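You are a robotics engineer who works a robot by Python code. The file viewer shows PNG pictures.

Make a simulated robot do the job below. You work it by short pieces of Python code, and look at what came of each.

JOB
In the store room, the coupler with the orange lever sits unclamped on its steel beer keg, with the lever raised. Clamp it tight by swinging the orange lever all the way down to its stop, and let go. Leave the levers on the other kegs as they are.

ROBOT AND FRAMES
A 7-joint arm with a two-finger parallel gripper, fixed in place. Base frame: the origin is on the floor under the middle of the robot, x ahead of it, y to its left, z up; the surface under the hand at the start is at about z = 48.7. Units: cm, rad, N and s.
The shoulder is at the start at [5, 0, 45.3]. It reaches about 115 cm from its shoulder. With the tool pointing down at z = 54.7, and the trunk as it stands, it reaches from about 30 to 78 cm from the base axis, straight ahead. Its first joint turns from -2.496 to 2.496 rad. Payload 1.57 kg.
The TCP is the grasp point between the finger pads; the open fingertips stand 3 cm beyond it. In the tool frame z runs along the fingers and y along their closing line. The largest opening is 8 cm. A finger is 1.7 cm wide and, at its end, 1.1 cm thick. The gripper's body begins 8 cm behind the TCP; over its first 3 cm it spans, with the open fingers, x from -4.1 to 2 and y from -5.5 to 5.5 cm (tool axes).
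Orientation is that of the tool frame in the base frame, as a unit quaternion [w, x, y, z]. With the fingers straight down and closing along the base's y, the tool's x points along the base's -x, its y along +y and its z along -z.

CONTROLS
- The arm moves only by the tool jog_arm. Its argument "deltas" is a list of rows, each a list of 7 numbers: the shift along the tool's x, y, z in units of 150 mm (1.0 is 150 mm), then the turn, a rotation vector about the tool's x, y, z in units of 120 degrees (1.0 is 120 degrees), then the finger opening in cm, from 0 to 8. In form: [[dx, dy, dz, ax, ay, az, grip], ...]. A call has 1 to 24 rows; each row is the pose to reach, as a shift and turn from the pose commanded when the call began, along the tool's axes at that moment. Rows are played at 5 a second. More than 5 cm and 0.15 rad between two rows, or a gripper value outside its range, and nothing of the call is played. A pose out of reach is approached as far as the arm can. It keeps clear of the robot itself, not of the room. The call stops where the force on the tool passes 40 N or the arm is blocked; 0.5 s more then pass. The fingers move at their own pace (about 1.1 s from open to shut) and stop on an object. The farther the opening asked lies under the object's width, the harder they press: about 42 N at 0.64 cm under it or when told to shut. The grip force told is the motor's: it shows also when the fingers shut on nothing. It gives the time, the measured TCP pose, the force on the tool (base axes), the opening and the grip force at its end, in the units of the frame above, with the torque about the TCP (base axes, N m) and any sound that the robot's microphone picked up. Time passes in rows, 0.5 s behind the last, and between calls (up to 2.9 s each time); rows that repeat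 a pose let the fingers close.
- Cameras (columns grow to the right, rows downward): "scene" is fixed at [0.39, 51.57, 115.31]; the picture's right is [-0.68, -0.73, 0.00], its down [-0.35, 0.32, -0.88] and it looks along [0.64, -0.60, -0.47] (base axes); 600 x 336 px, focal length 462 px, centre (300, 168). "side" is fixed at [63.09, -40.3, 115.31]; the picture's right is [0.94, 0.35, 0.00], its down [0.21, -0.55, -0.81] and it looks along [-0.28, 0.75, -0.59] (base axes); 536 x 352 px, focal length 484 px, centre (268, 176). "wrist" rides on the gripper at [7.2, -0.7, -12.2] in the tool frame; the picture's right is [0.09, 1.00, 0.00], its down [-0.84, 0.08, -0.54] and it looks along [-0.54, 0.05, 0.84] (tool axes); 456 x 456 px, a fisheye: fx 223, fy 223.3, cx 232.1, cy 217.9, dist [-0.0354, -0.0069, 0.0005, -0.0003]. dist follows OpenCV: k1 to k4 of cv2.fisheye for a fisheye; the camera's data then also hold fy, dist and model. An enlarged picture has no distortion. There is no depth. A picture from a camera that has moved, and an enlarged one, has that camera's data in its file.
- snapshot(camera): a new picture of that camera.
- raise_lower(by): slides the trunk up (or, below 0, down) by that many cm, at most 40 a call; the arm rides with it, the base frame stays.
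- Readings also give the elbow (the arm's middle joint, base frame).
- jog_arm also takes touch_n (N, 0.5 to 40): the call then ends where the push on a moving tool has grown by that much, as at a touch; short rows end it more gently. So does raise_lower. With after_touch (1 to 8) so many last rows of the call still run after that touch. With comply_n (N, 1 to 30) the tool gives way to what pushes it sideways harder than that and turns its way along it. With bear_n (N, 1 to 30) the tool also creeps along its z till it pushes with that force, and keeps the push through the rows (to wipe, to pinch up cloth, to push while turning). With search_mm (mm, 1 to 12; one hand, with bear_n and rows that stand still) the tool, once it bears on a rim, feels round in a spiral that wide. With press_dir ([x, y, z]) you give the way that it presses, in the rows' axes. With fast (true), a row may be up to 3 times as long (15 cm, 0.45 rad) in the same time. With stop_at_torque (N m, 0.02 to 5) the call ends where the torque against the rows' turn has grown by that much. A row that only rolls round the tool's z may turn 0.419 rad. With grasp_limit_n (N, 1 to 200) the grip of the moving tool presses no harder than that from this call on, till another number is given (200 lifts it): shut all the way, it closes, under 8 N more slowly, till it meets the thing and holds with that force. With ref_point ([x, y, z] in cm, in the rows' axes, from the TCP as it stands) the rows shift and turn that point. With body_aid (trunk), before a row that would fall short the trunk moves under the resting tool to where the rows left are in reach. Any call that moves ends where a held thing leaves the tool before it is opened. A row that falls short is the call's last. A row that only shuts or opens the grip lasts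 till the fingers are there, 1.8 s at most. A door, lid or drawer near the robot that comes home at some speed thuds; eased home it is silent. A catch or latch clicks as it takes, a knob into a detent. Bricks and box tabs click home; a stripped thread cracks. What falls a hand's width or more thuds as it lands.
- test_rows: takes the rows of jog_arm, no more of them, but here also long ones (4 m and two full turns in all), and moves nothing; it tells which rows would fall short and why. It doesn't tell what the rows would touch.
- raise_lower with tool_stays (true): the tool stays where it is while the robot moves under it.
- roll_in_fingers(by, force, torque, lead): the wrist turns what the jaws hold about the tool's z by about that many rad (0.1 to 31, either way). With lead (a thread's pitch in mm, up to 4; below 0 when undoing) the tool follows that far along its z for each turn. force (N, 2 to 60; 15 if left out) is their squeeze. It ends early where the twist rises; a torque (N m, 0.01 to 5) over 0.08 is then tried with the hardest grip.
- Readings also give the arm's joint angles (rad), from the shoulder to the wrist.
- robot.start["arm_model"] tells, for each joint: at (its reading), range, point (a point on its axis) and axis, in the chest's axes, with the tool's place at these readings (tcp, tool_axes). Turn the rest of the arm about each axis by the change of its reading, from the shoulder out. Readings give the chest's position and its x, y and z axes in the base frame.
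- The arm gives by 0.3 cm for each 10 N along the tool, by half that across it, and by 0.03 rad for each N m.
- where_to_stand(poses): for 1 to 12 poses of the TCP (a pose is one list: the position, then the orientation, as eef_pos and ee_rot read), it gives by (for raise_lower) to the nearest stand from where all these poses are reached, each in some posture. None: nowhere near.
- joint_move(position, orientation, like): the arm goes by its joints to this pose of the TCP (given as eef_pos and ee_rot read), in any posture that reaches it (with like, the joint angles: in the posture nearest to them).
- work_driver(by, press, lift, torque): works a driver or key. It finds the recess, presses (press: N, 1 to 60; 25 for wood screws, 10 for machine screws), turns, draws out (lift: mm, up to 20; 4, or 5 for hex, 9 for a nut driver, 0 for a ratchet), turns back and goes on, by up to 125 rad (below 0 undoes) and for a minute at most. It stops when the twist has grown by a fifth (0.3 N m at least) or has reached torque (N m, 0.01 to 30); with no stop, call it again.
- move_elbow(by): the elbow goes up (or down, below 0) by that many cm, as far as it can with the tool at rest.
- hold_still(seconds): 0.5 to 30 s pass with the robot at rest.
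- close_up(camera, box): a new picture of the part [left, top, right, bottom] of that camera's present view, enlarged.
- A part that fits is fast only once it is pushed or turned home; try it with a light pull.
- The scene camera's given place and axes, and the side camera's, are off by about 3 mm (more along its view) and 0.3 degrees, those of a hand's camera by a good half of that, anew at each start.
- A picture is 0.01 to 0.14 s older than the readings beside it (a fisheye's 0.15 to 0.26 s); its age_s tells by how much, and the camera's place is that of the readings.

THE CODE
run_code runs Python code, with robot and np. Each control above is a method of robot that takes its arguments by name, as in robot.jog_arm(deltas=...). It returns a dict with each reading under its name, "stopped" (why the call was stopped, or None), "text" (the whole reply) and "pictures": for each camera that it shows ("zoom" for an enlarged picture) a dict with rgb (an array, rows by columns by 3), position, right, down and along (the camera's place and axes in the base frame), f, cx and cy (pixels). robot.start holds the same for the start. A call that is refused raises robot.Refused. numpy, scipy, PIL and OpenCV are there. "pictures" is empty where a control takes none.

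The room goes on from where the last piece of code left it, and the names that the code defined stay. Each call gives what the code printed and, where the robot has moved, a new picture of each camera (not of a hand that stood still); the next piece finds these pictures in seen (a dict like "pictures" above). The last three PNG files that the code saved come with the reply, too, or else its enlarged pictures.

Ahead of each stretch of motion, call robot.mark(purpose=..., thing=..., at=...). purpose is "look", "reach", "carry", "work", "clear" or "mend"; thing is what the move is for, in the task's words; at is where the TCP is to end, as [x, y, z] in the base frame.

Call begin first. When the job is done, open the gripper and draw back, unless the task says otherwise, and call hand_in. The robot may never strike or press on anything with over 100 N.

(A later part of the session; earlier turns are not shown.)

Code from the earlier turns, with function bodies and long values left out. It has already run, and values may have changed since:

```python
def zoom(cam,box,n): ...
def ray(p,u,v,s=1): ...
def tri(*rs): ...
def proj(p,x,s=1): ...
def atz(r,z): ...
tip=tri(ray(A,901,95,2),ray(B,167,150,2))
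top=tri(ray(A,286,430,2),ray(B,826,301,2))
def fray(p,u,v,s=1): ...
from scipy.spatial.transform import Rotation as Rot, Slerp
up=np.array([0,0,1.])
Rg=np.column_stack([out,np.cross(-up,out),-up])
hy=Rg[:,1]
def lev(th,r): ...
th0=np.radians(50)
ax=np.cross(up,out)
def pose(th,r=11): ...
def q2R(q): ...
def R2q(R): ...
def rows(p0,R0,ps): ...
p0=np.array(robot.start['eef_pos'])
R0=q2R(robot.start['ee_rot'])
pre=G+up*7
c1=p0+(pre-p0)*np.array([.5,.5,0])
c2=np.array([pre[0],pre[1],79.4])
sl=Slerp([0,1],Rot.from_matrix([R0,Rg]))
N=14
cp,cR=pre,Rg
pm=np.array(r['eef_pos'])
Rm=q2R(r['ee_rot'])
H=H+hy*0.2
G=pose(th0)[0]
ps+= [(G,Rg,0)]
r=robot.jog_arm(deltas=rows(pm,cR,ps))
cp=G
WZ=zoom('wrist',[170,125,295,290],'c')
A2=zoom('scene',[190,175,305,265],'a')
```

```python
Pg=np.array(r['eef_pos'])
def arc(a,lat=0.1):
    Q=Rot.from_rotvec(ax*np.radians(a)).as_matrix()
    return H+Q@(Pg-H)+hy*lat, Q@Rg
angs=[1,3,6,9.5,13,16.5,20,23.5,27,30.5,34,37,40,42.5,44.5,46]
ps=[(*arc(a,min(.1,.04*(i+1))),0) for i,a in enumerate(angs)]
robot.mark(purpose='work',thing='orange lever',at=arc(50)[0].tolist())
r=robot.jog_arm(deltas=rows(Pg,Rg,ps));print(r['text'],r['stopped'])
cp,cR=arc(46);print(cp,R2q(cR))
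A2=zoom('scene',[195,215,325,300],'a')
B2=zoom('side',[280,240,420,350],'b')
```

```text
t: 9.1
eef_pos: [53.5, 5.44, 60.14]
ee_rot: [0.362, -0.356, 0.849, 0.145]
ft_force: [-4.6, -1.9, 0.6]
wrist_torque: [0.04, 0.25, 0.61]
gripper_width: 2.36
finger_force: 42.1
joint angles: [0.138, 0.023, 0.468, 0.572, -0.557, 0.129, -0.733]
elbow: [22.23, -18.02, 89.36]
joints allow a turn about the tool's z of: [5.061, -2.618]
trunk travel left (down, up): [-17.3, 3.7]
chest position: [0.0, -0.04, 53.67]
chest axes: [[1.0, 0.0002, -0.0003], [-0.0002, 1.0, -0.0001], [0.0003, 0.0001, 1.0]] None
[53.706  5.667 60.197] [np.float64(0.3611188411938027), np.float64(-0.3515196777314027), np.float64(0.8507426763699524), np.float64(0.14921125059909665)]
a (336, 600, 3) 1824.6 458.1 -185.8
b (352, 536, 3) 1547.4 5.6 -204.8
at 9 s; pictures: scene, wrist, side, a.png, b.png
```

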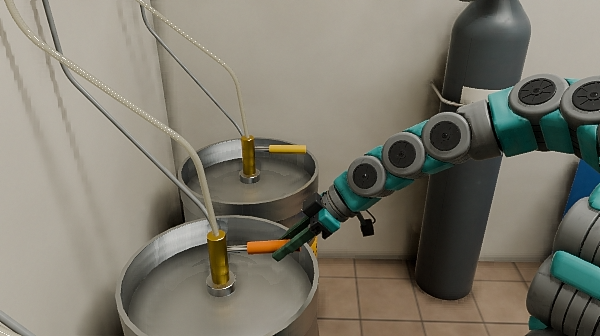

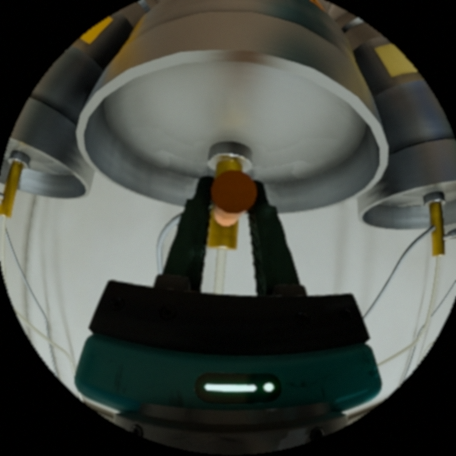

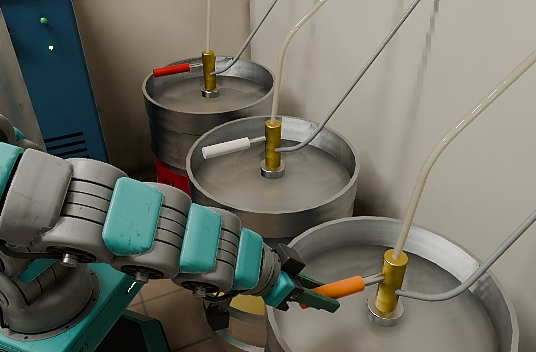

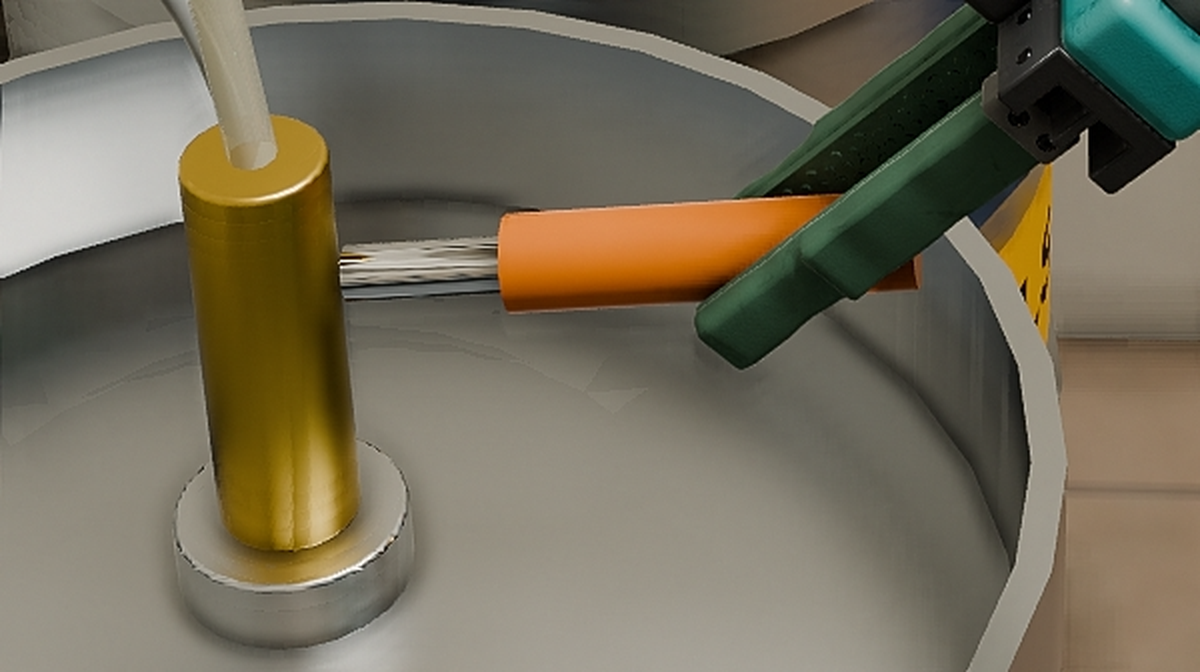

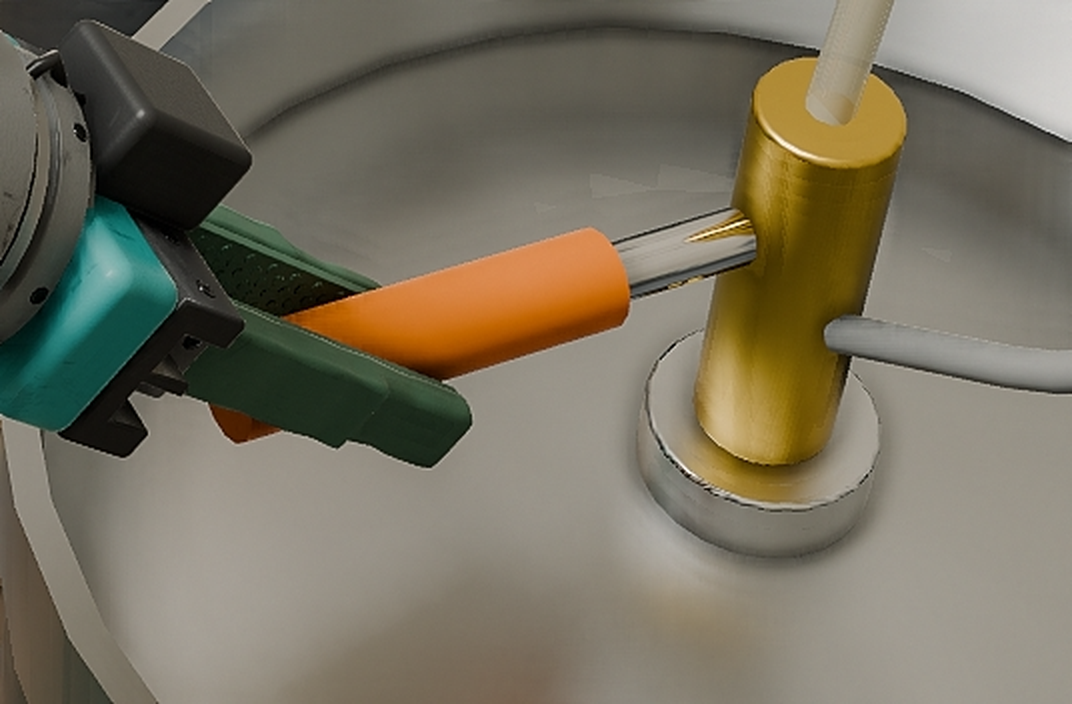

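```python
angs=[47,48,49,49.8,50.5,51.1,51.7,52.3,52.9,53.5,54.1,54.7,55.3,56]
ps=[(*arc(a),0) for a in angs]
r=robot.jog_arm(deltas=rows(cp,cR,ps),touch_n=14);print(r['text'],r['stopped'])
Rm=q2R(r['ee_rot']);print(np.degrees(Rot.from_matrix(Rm@Rg.T).as_rotvec()@ax))
A2=zoom('scene',[195,215,325,300],'a')
B2=zoom('side',[280,240,420,350],'b')
for t in (4,0,-2): print(t,proj(A2,lev(np.radians(t),4)-hy*.2,2),proj(A2,lev(np.radians(t),14)-hy*.2,2))
```

```text
t: 12.3
eef_pos: [53.32, 5.26, 58.97]
ee_rot: [0.421, -0.341, 0.823, 0.171]
ft_force: [-4.0, -1.3, 1.3]
wrist_torque: [0.1, 0.32, 0.51]
gripper_width: 2.36
finger_force: 42.5
joint angles: [0.279, 0.047, 0.548, 0.611, -0.637, 0.082, -0.843]
elbow: [21.15, -21.36, 85.05]
joints allow a turn about the tool's z of: [5.411, -2.443]
trunk travel left (down, up): [-17.3, 3.7]
chest position: [0.0, -0.05, 53.66]
chest axes: [[1.0, -0.0002, -0.0003], [0.0002, 1.0, -0.0001], [0.0003, 0.0001, 1.0]]
stopped in row 14: the force on the tool changed by as much as was asked; the commanded pose now lies on the row's line, as far along as the tool got stopped in row 14: the force on the tool changed by as much as was asked; the commanded pose now lies on the row's line, as far along as the tool got
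54.04938940779982
a (336, 600, 3) 1824.6 458.1 -185.8
b (352, 536, 3) 1547.4 5.6 -204.8
4 [512.623 271.89 ] [921.693 257.726]
0 [513.62  281.008] [923.065 289.818]
-2 [513.82  285.553] [922.698 305.725]
at 12 s; pictures: scene, wrist, side, a.png, b.png
```

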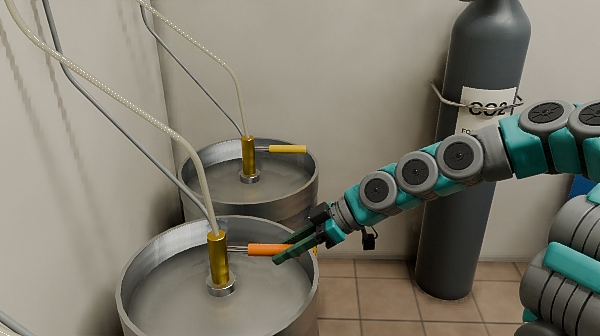

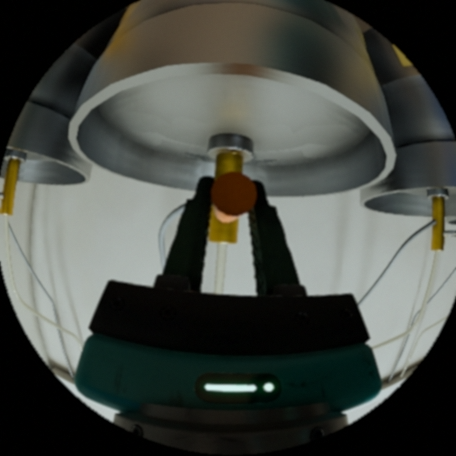

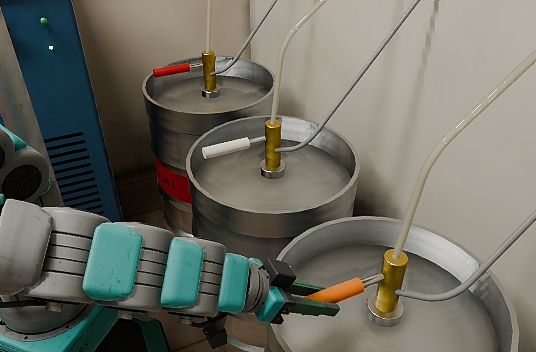

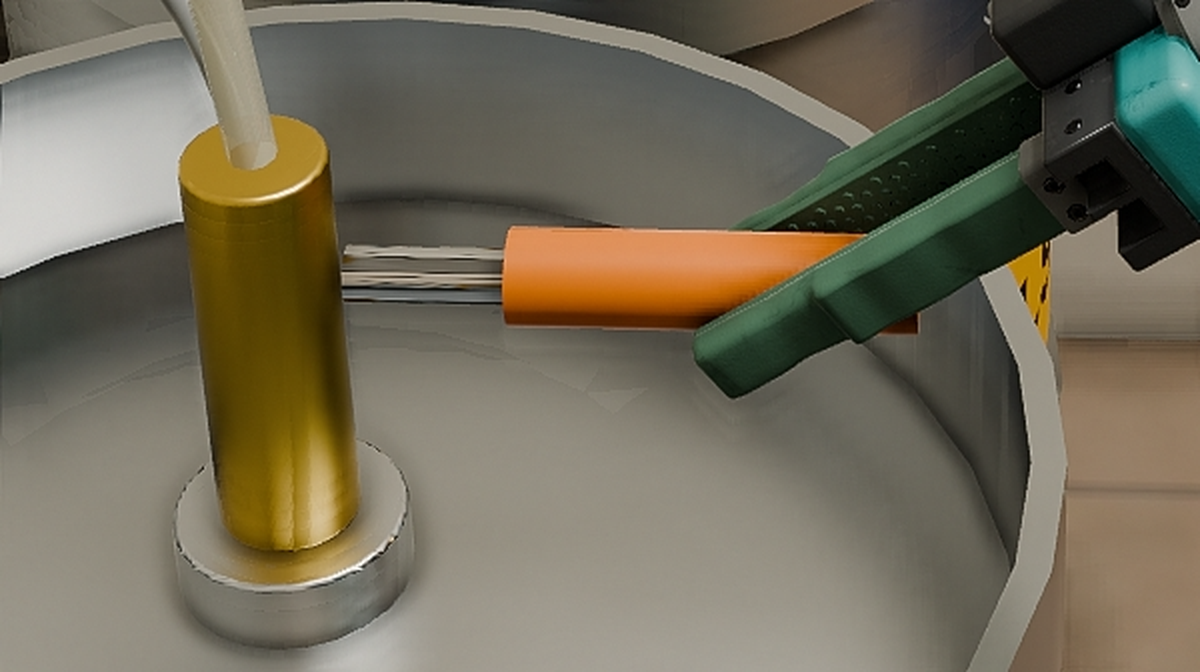

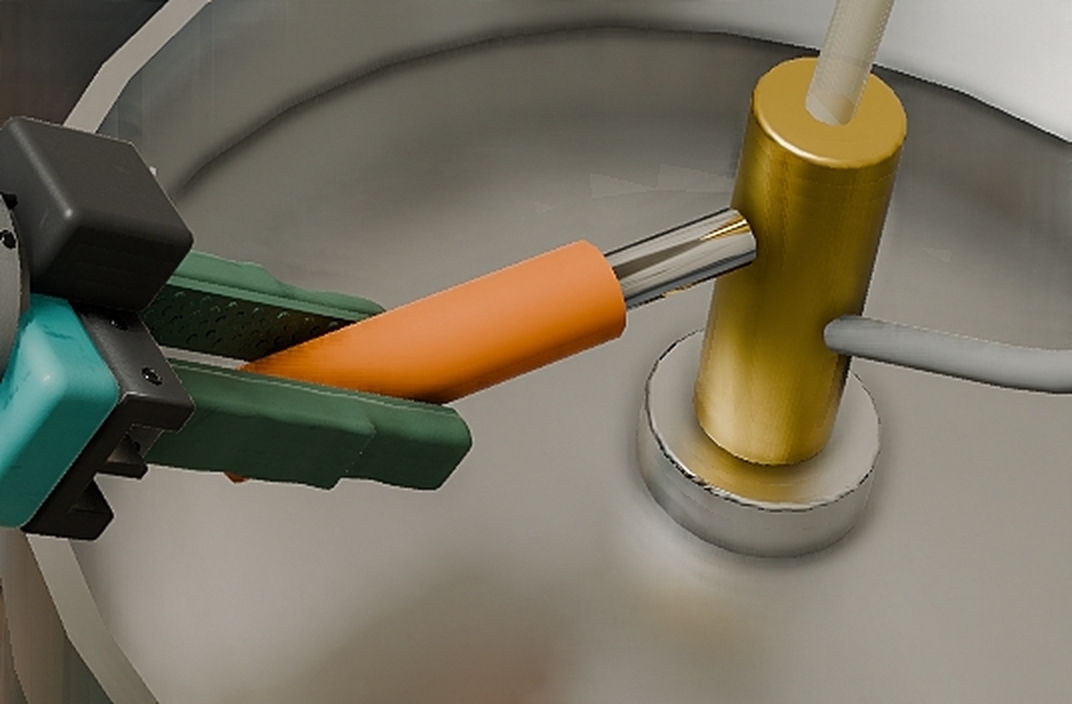

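```python
pm=np.array(r['eef_pos']);Rm=q2R(r['ee_rot'])
end=pm-Rm[:,2]*7+up*8
ps=[(pm,Rm,5.5)]+[(pm+(end-pm)*s,Rm,g) for s,g in zip((.06,.22,.45,.7,.9,1),(6,6.5,7,7.5,8,8))]
rw=rows(pm,Rm,ps)
t=robot.test_rows(deltas=rw)['text'];print(t)
if 'every row is in reach' in t:
    robot.mark(purpose='clear',thing='orange lever',at=end.tolist())
    r=robot.jog_arm(deltas=rw);print(r['text'])
    A2=zoom('scene',[195,215,325,300],'a')
    B2=zoom('side',[280,240,420,350],'b')
```

```text
every row is in reach
t: 15.9
eef_pos: [49.36, 1.22, 70.91]
ee_rot: [0.427, -0.338, 0.82, 0.176]
ft_force: [0.1, 0.6, -0.5]
wrist_torque: [0.01, 0.03, -0.01]
gripper_width: 8.0
finger_force: 0.1
joint angles: [0.307, -0.044, 0.531, 0.553, -0.314, 0.215, -0.976]
elbow: [12.63, -20.81, 91.31]
joints allow a turn about the tool's z of: [4.887, -2.269]
trunk travel left (down, up): [-17.3, 3.7]
chest position: [0.0, -0.05, 53.7]
chest axes: [[1.0, 0.0, -0.0003], [0.0, 1.0, -0.0001], [0.0003, 0.0001, 1.0]]
a (336, 600, 3) 1824.6 458.1 -185.8
b (352, 536, 3) 1547.4 5.6 -204.8
at 16 s; pictures: scene, wrist, side, a.png, b.png
```

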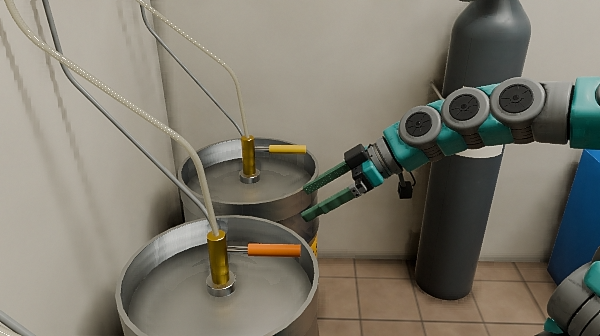

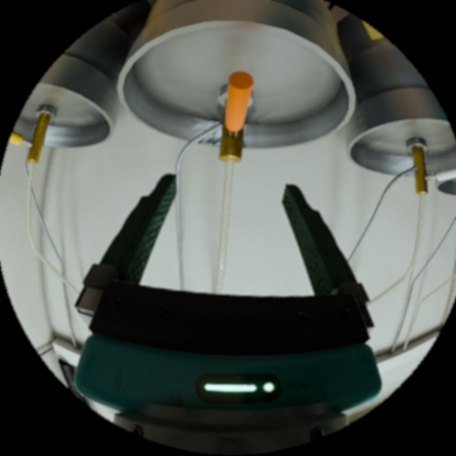

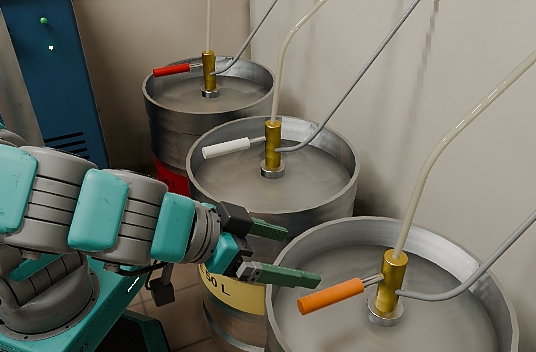

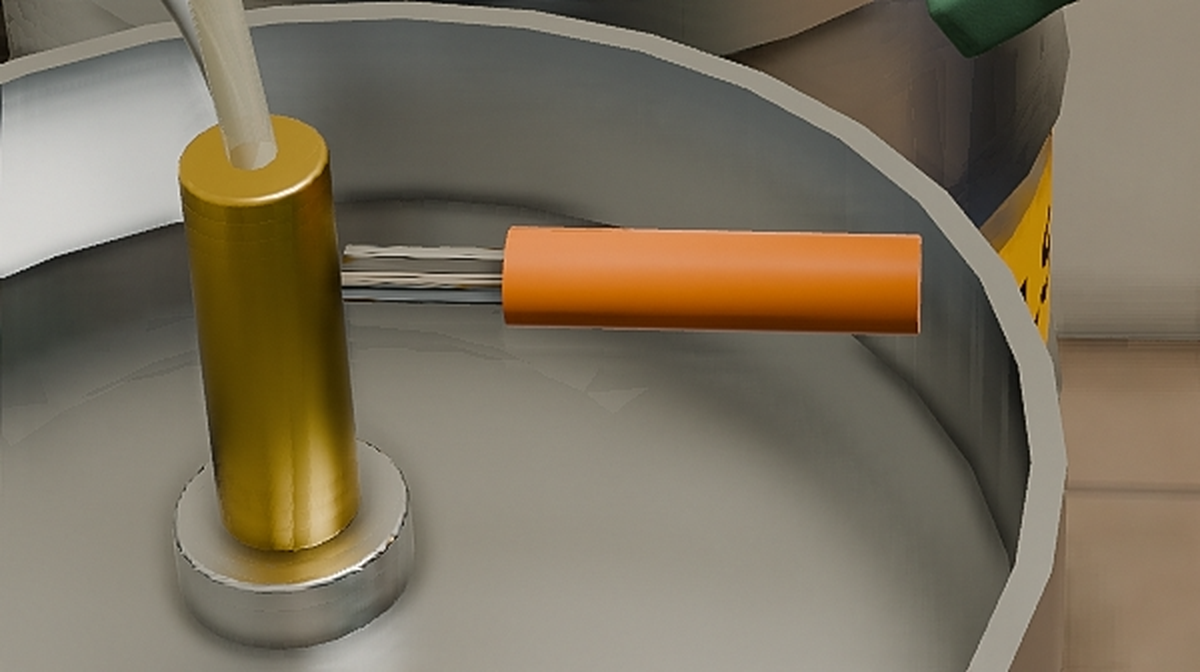

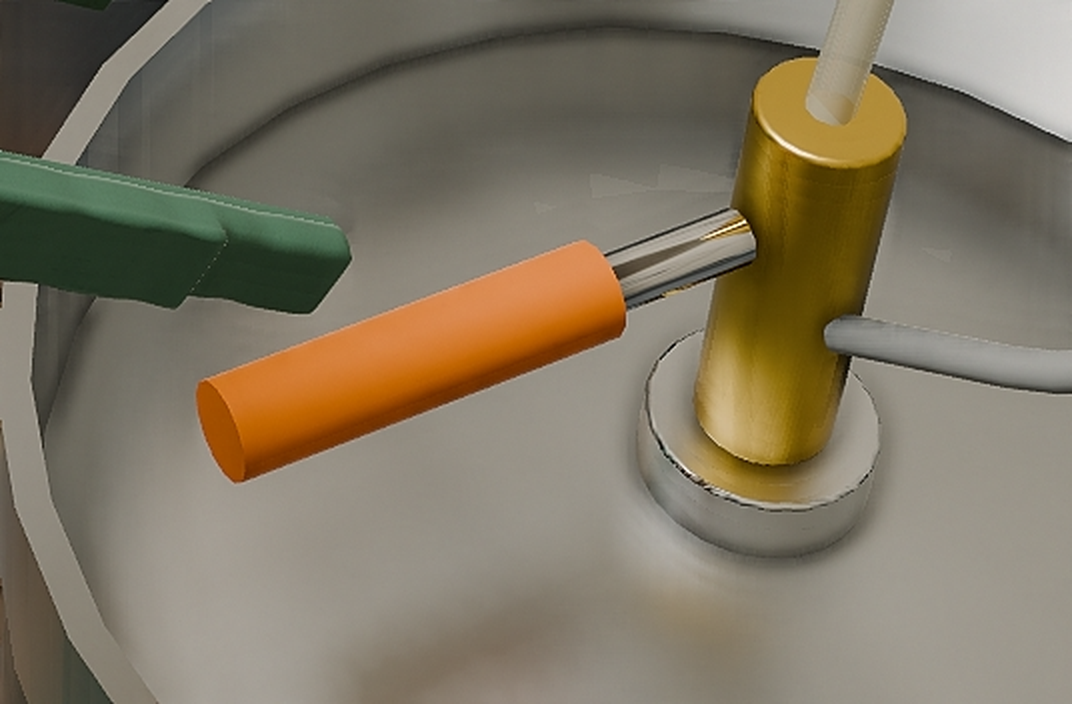

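```python
e=tri(ray(A2,919,284,2),ray(B2,221,431,2));b_=tri(ray(A2,509,275,2),ray(B2,602,288,2))
d=e[0]-b_[0];print(e,b_,np.degrees(np.arctan2(d[2],np.hypot(*d[:2]))),e[0][2]-top[0][2])
```

```text
(array([51.793,  3.132, 59.114]), [np.float64(0.10970858454911891), np.float64(0.10970858454912408)]) (array([58.886, 10.227, 59.126]), [np.float64(0.09777267759788719), np.float64(0.0977726775978736)]) -0.06968514231275147 -3.4584415072284997
at 16 s; pictures: none, as the robot has not moved
```

Request:
hand_in()

```text
Handed in.
```

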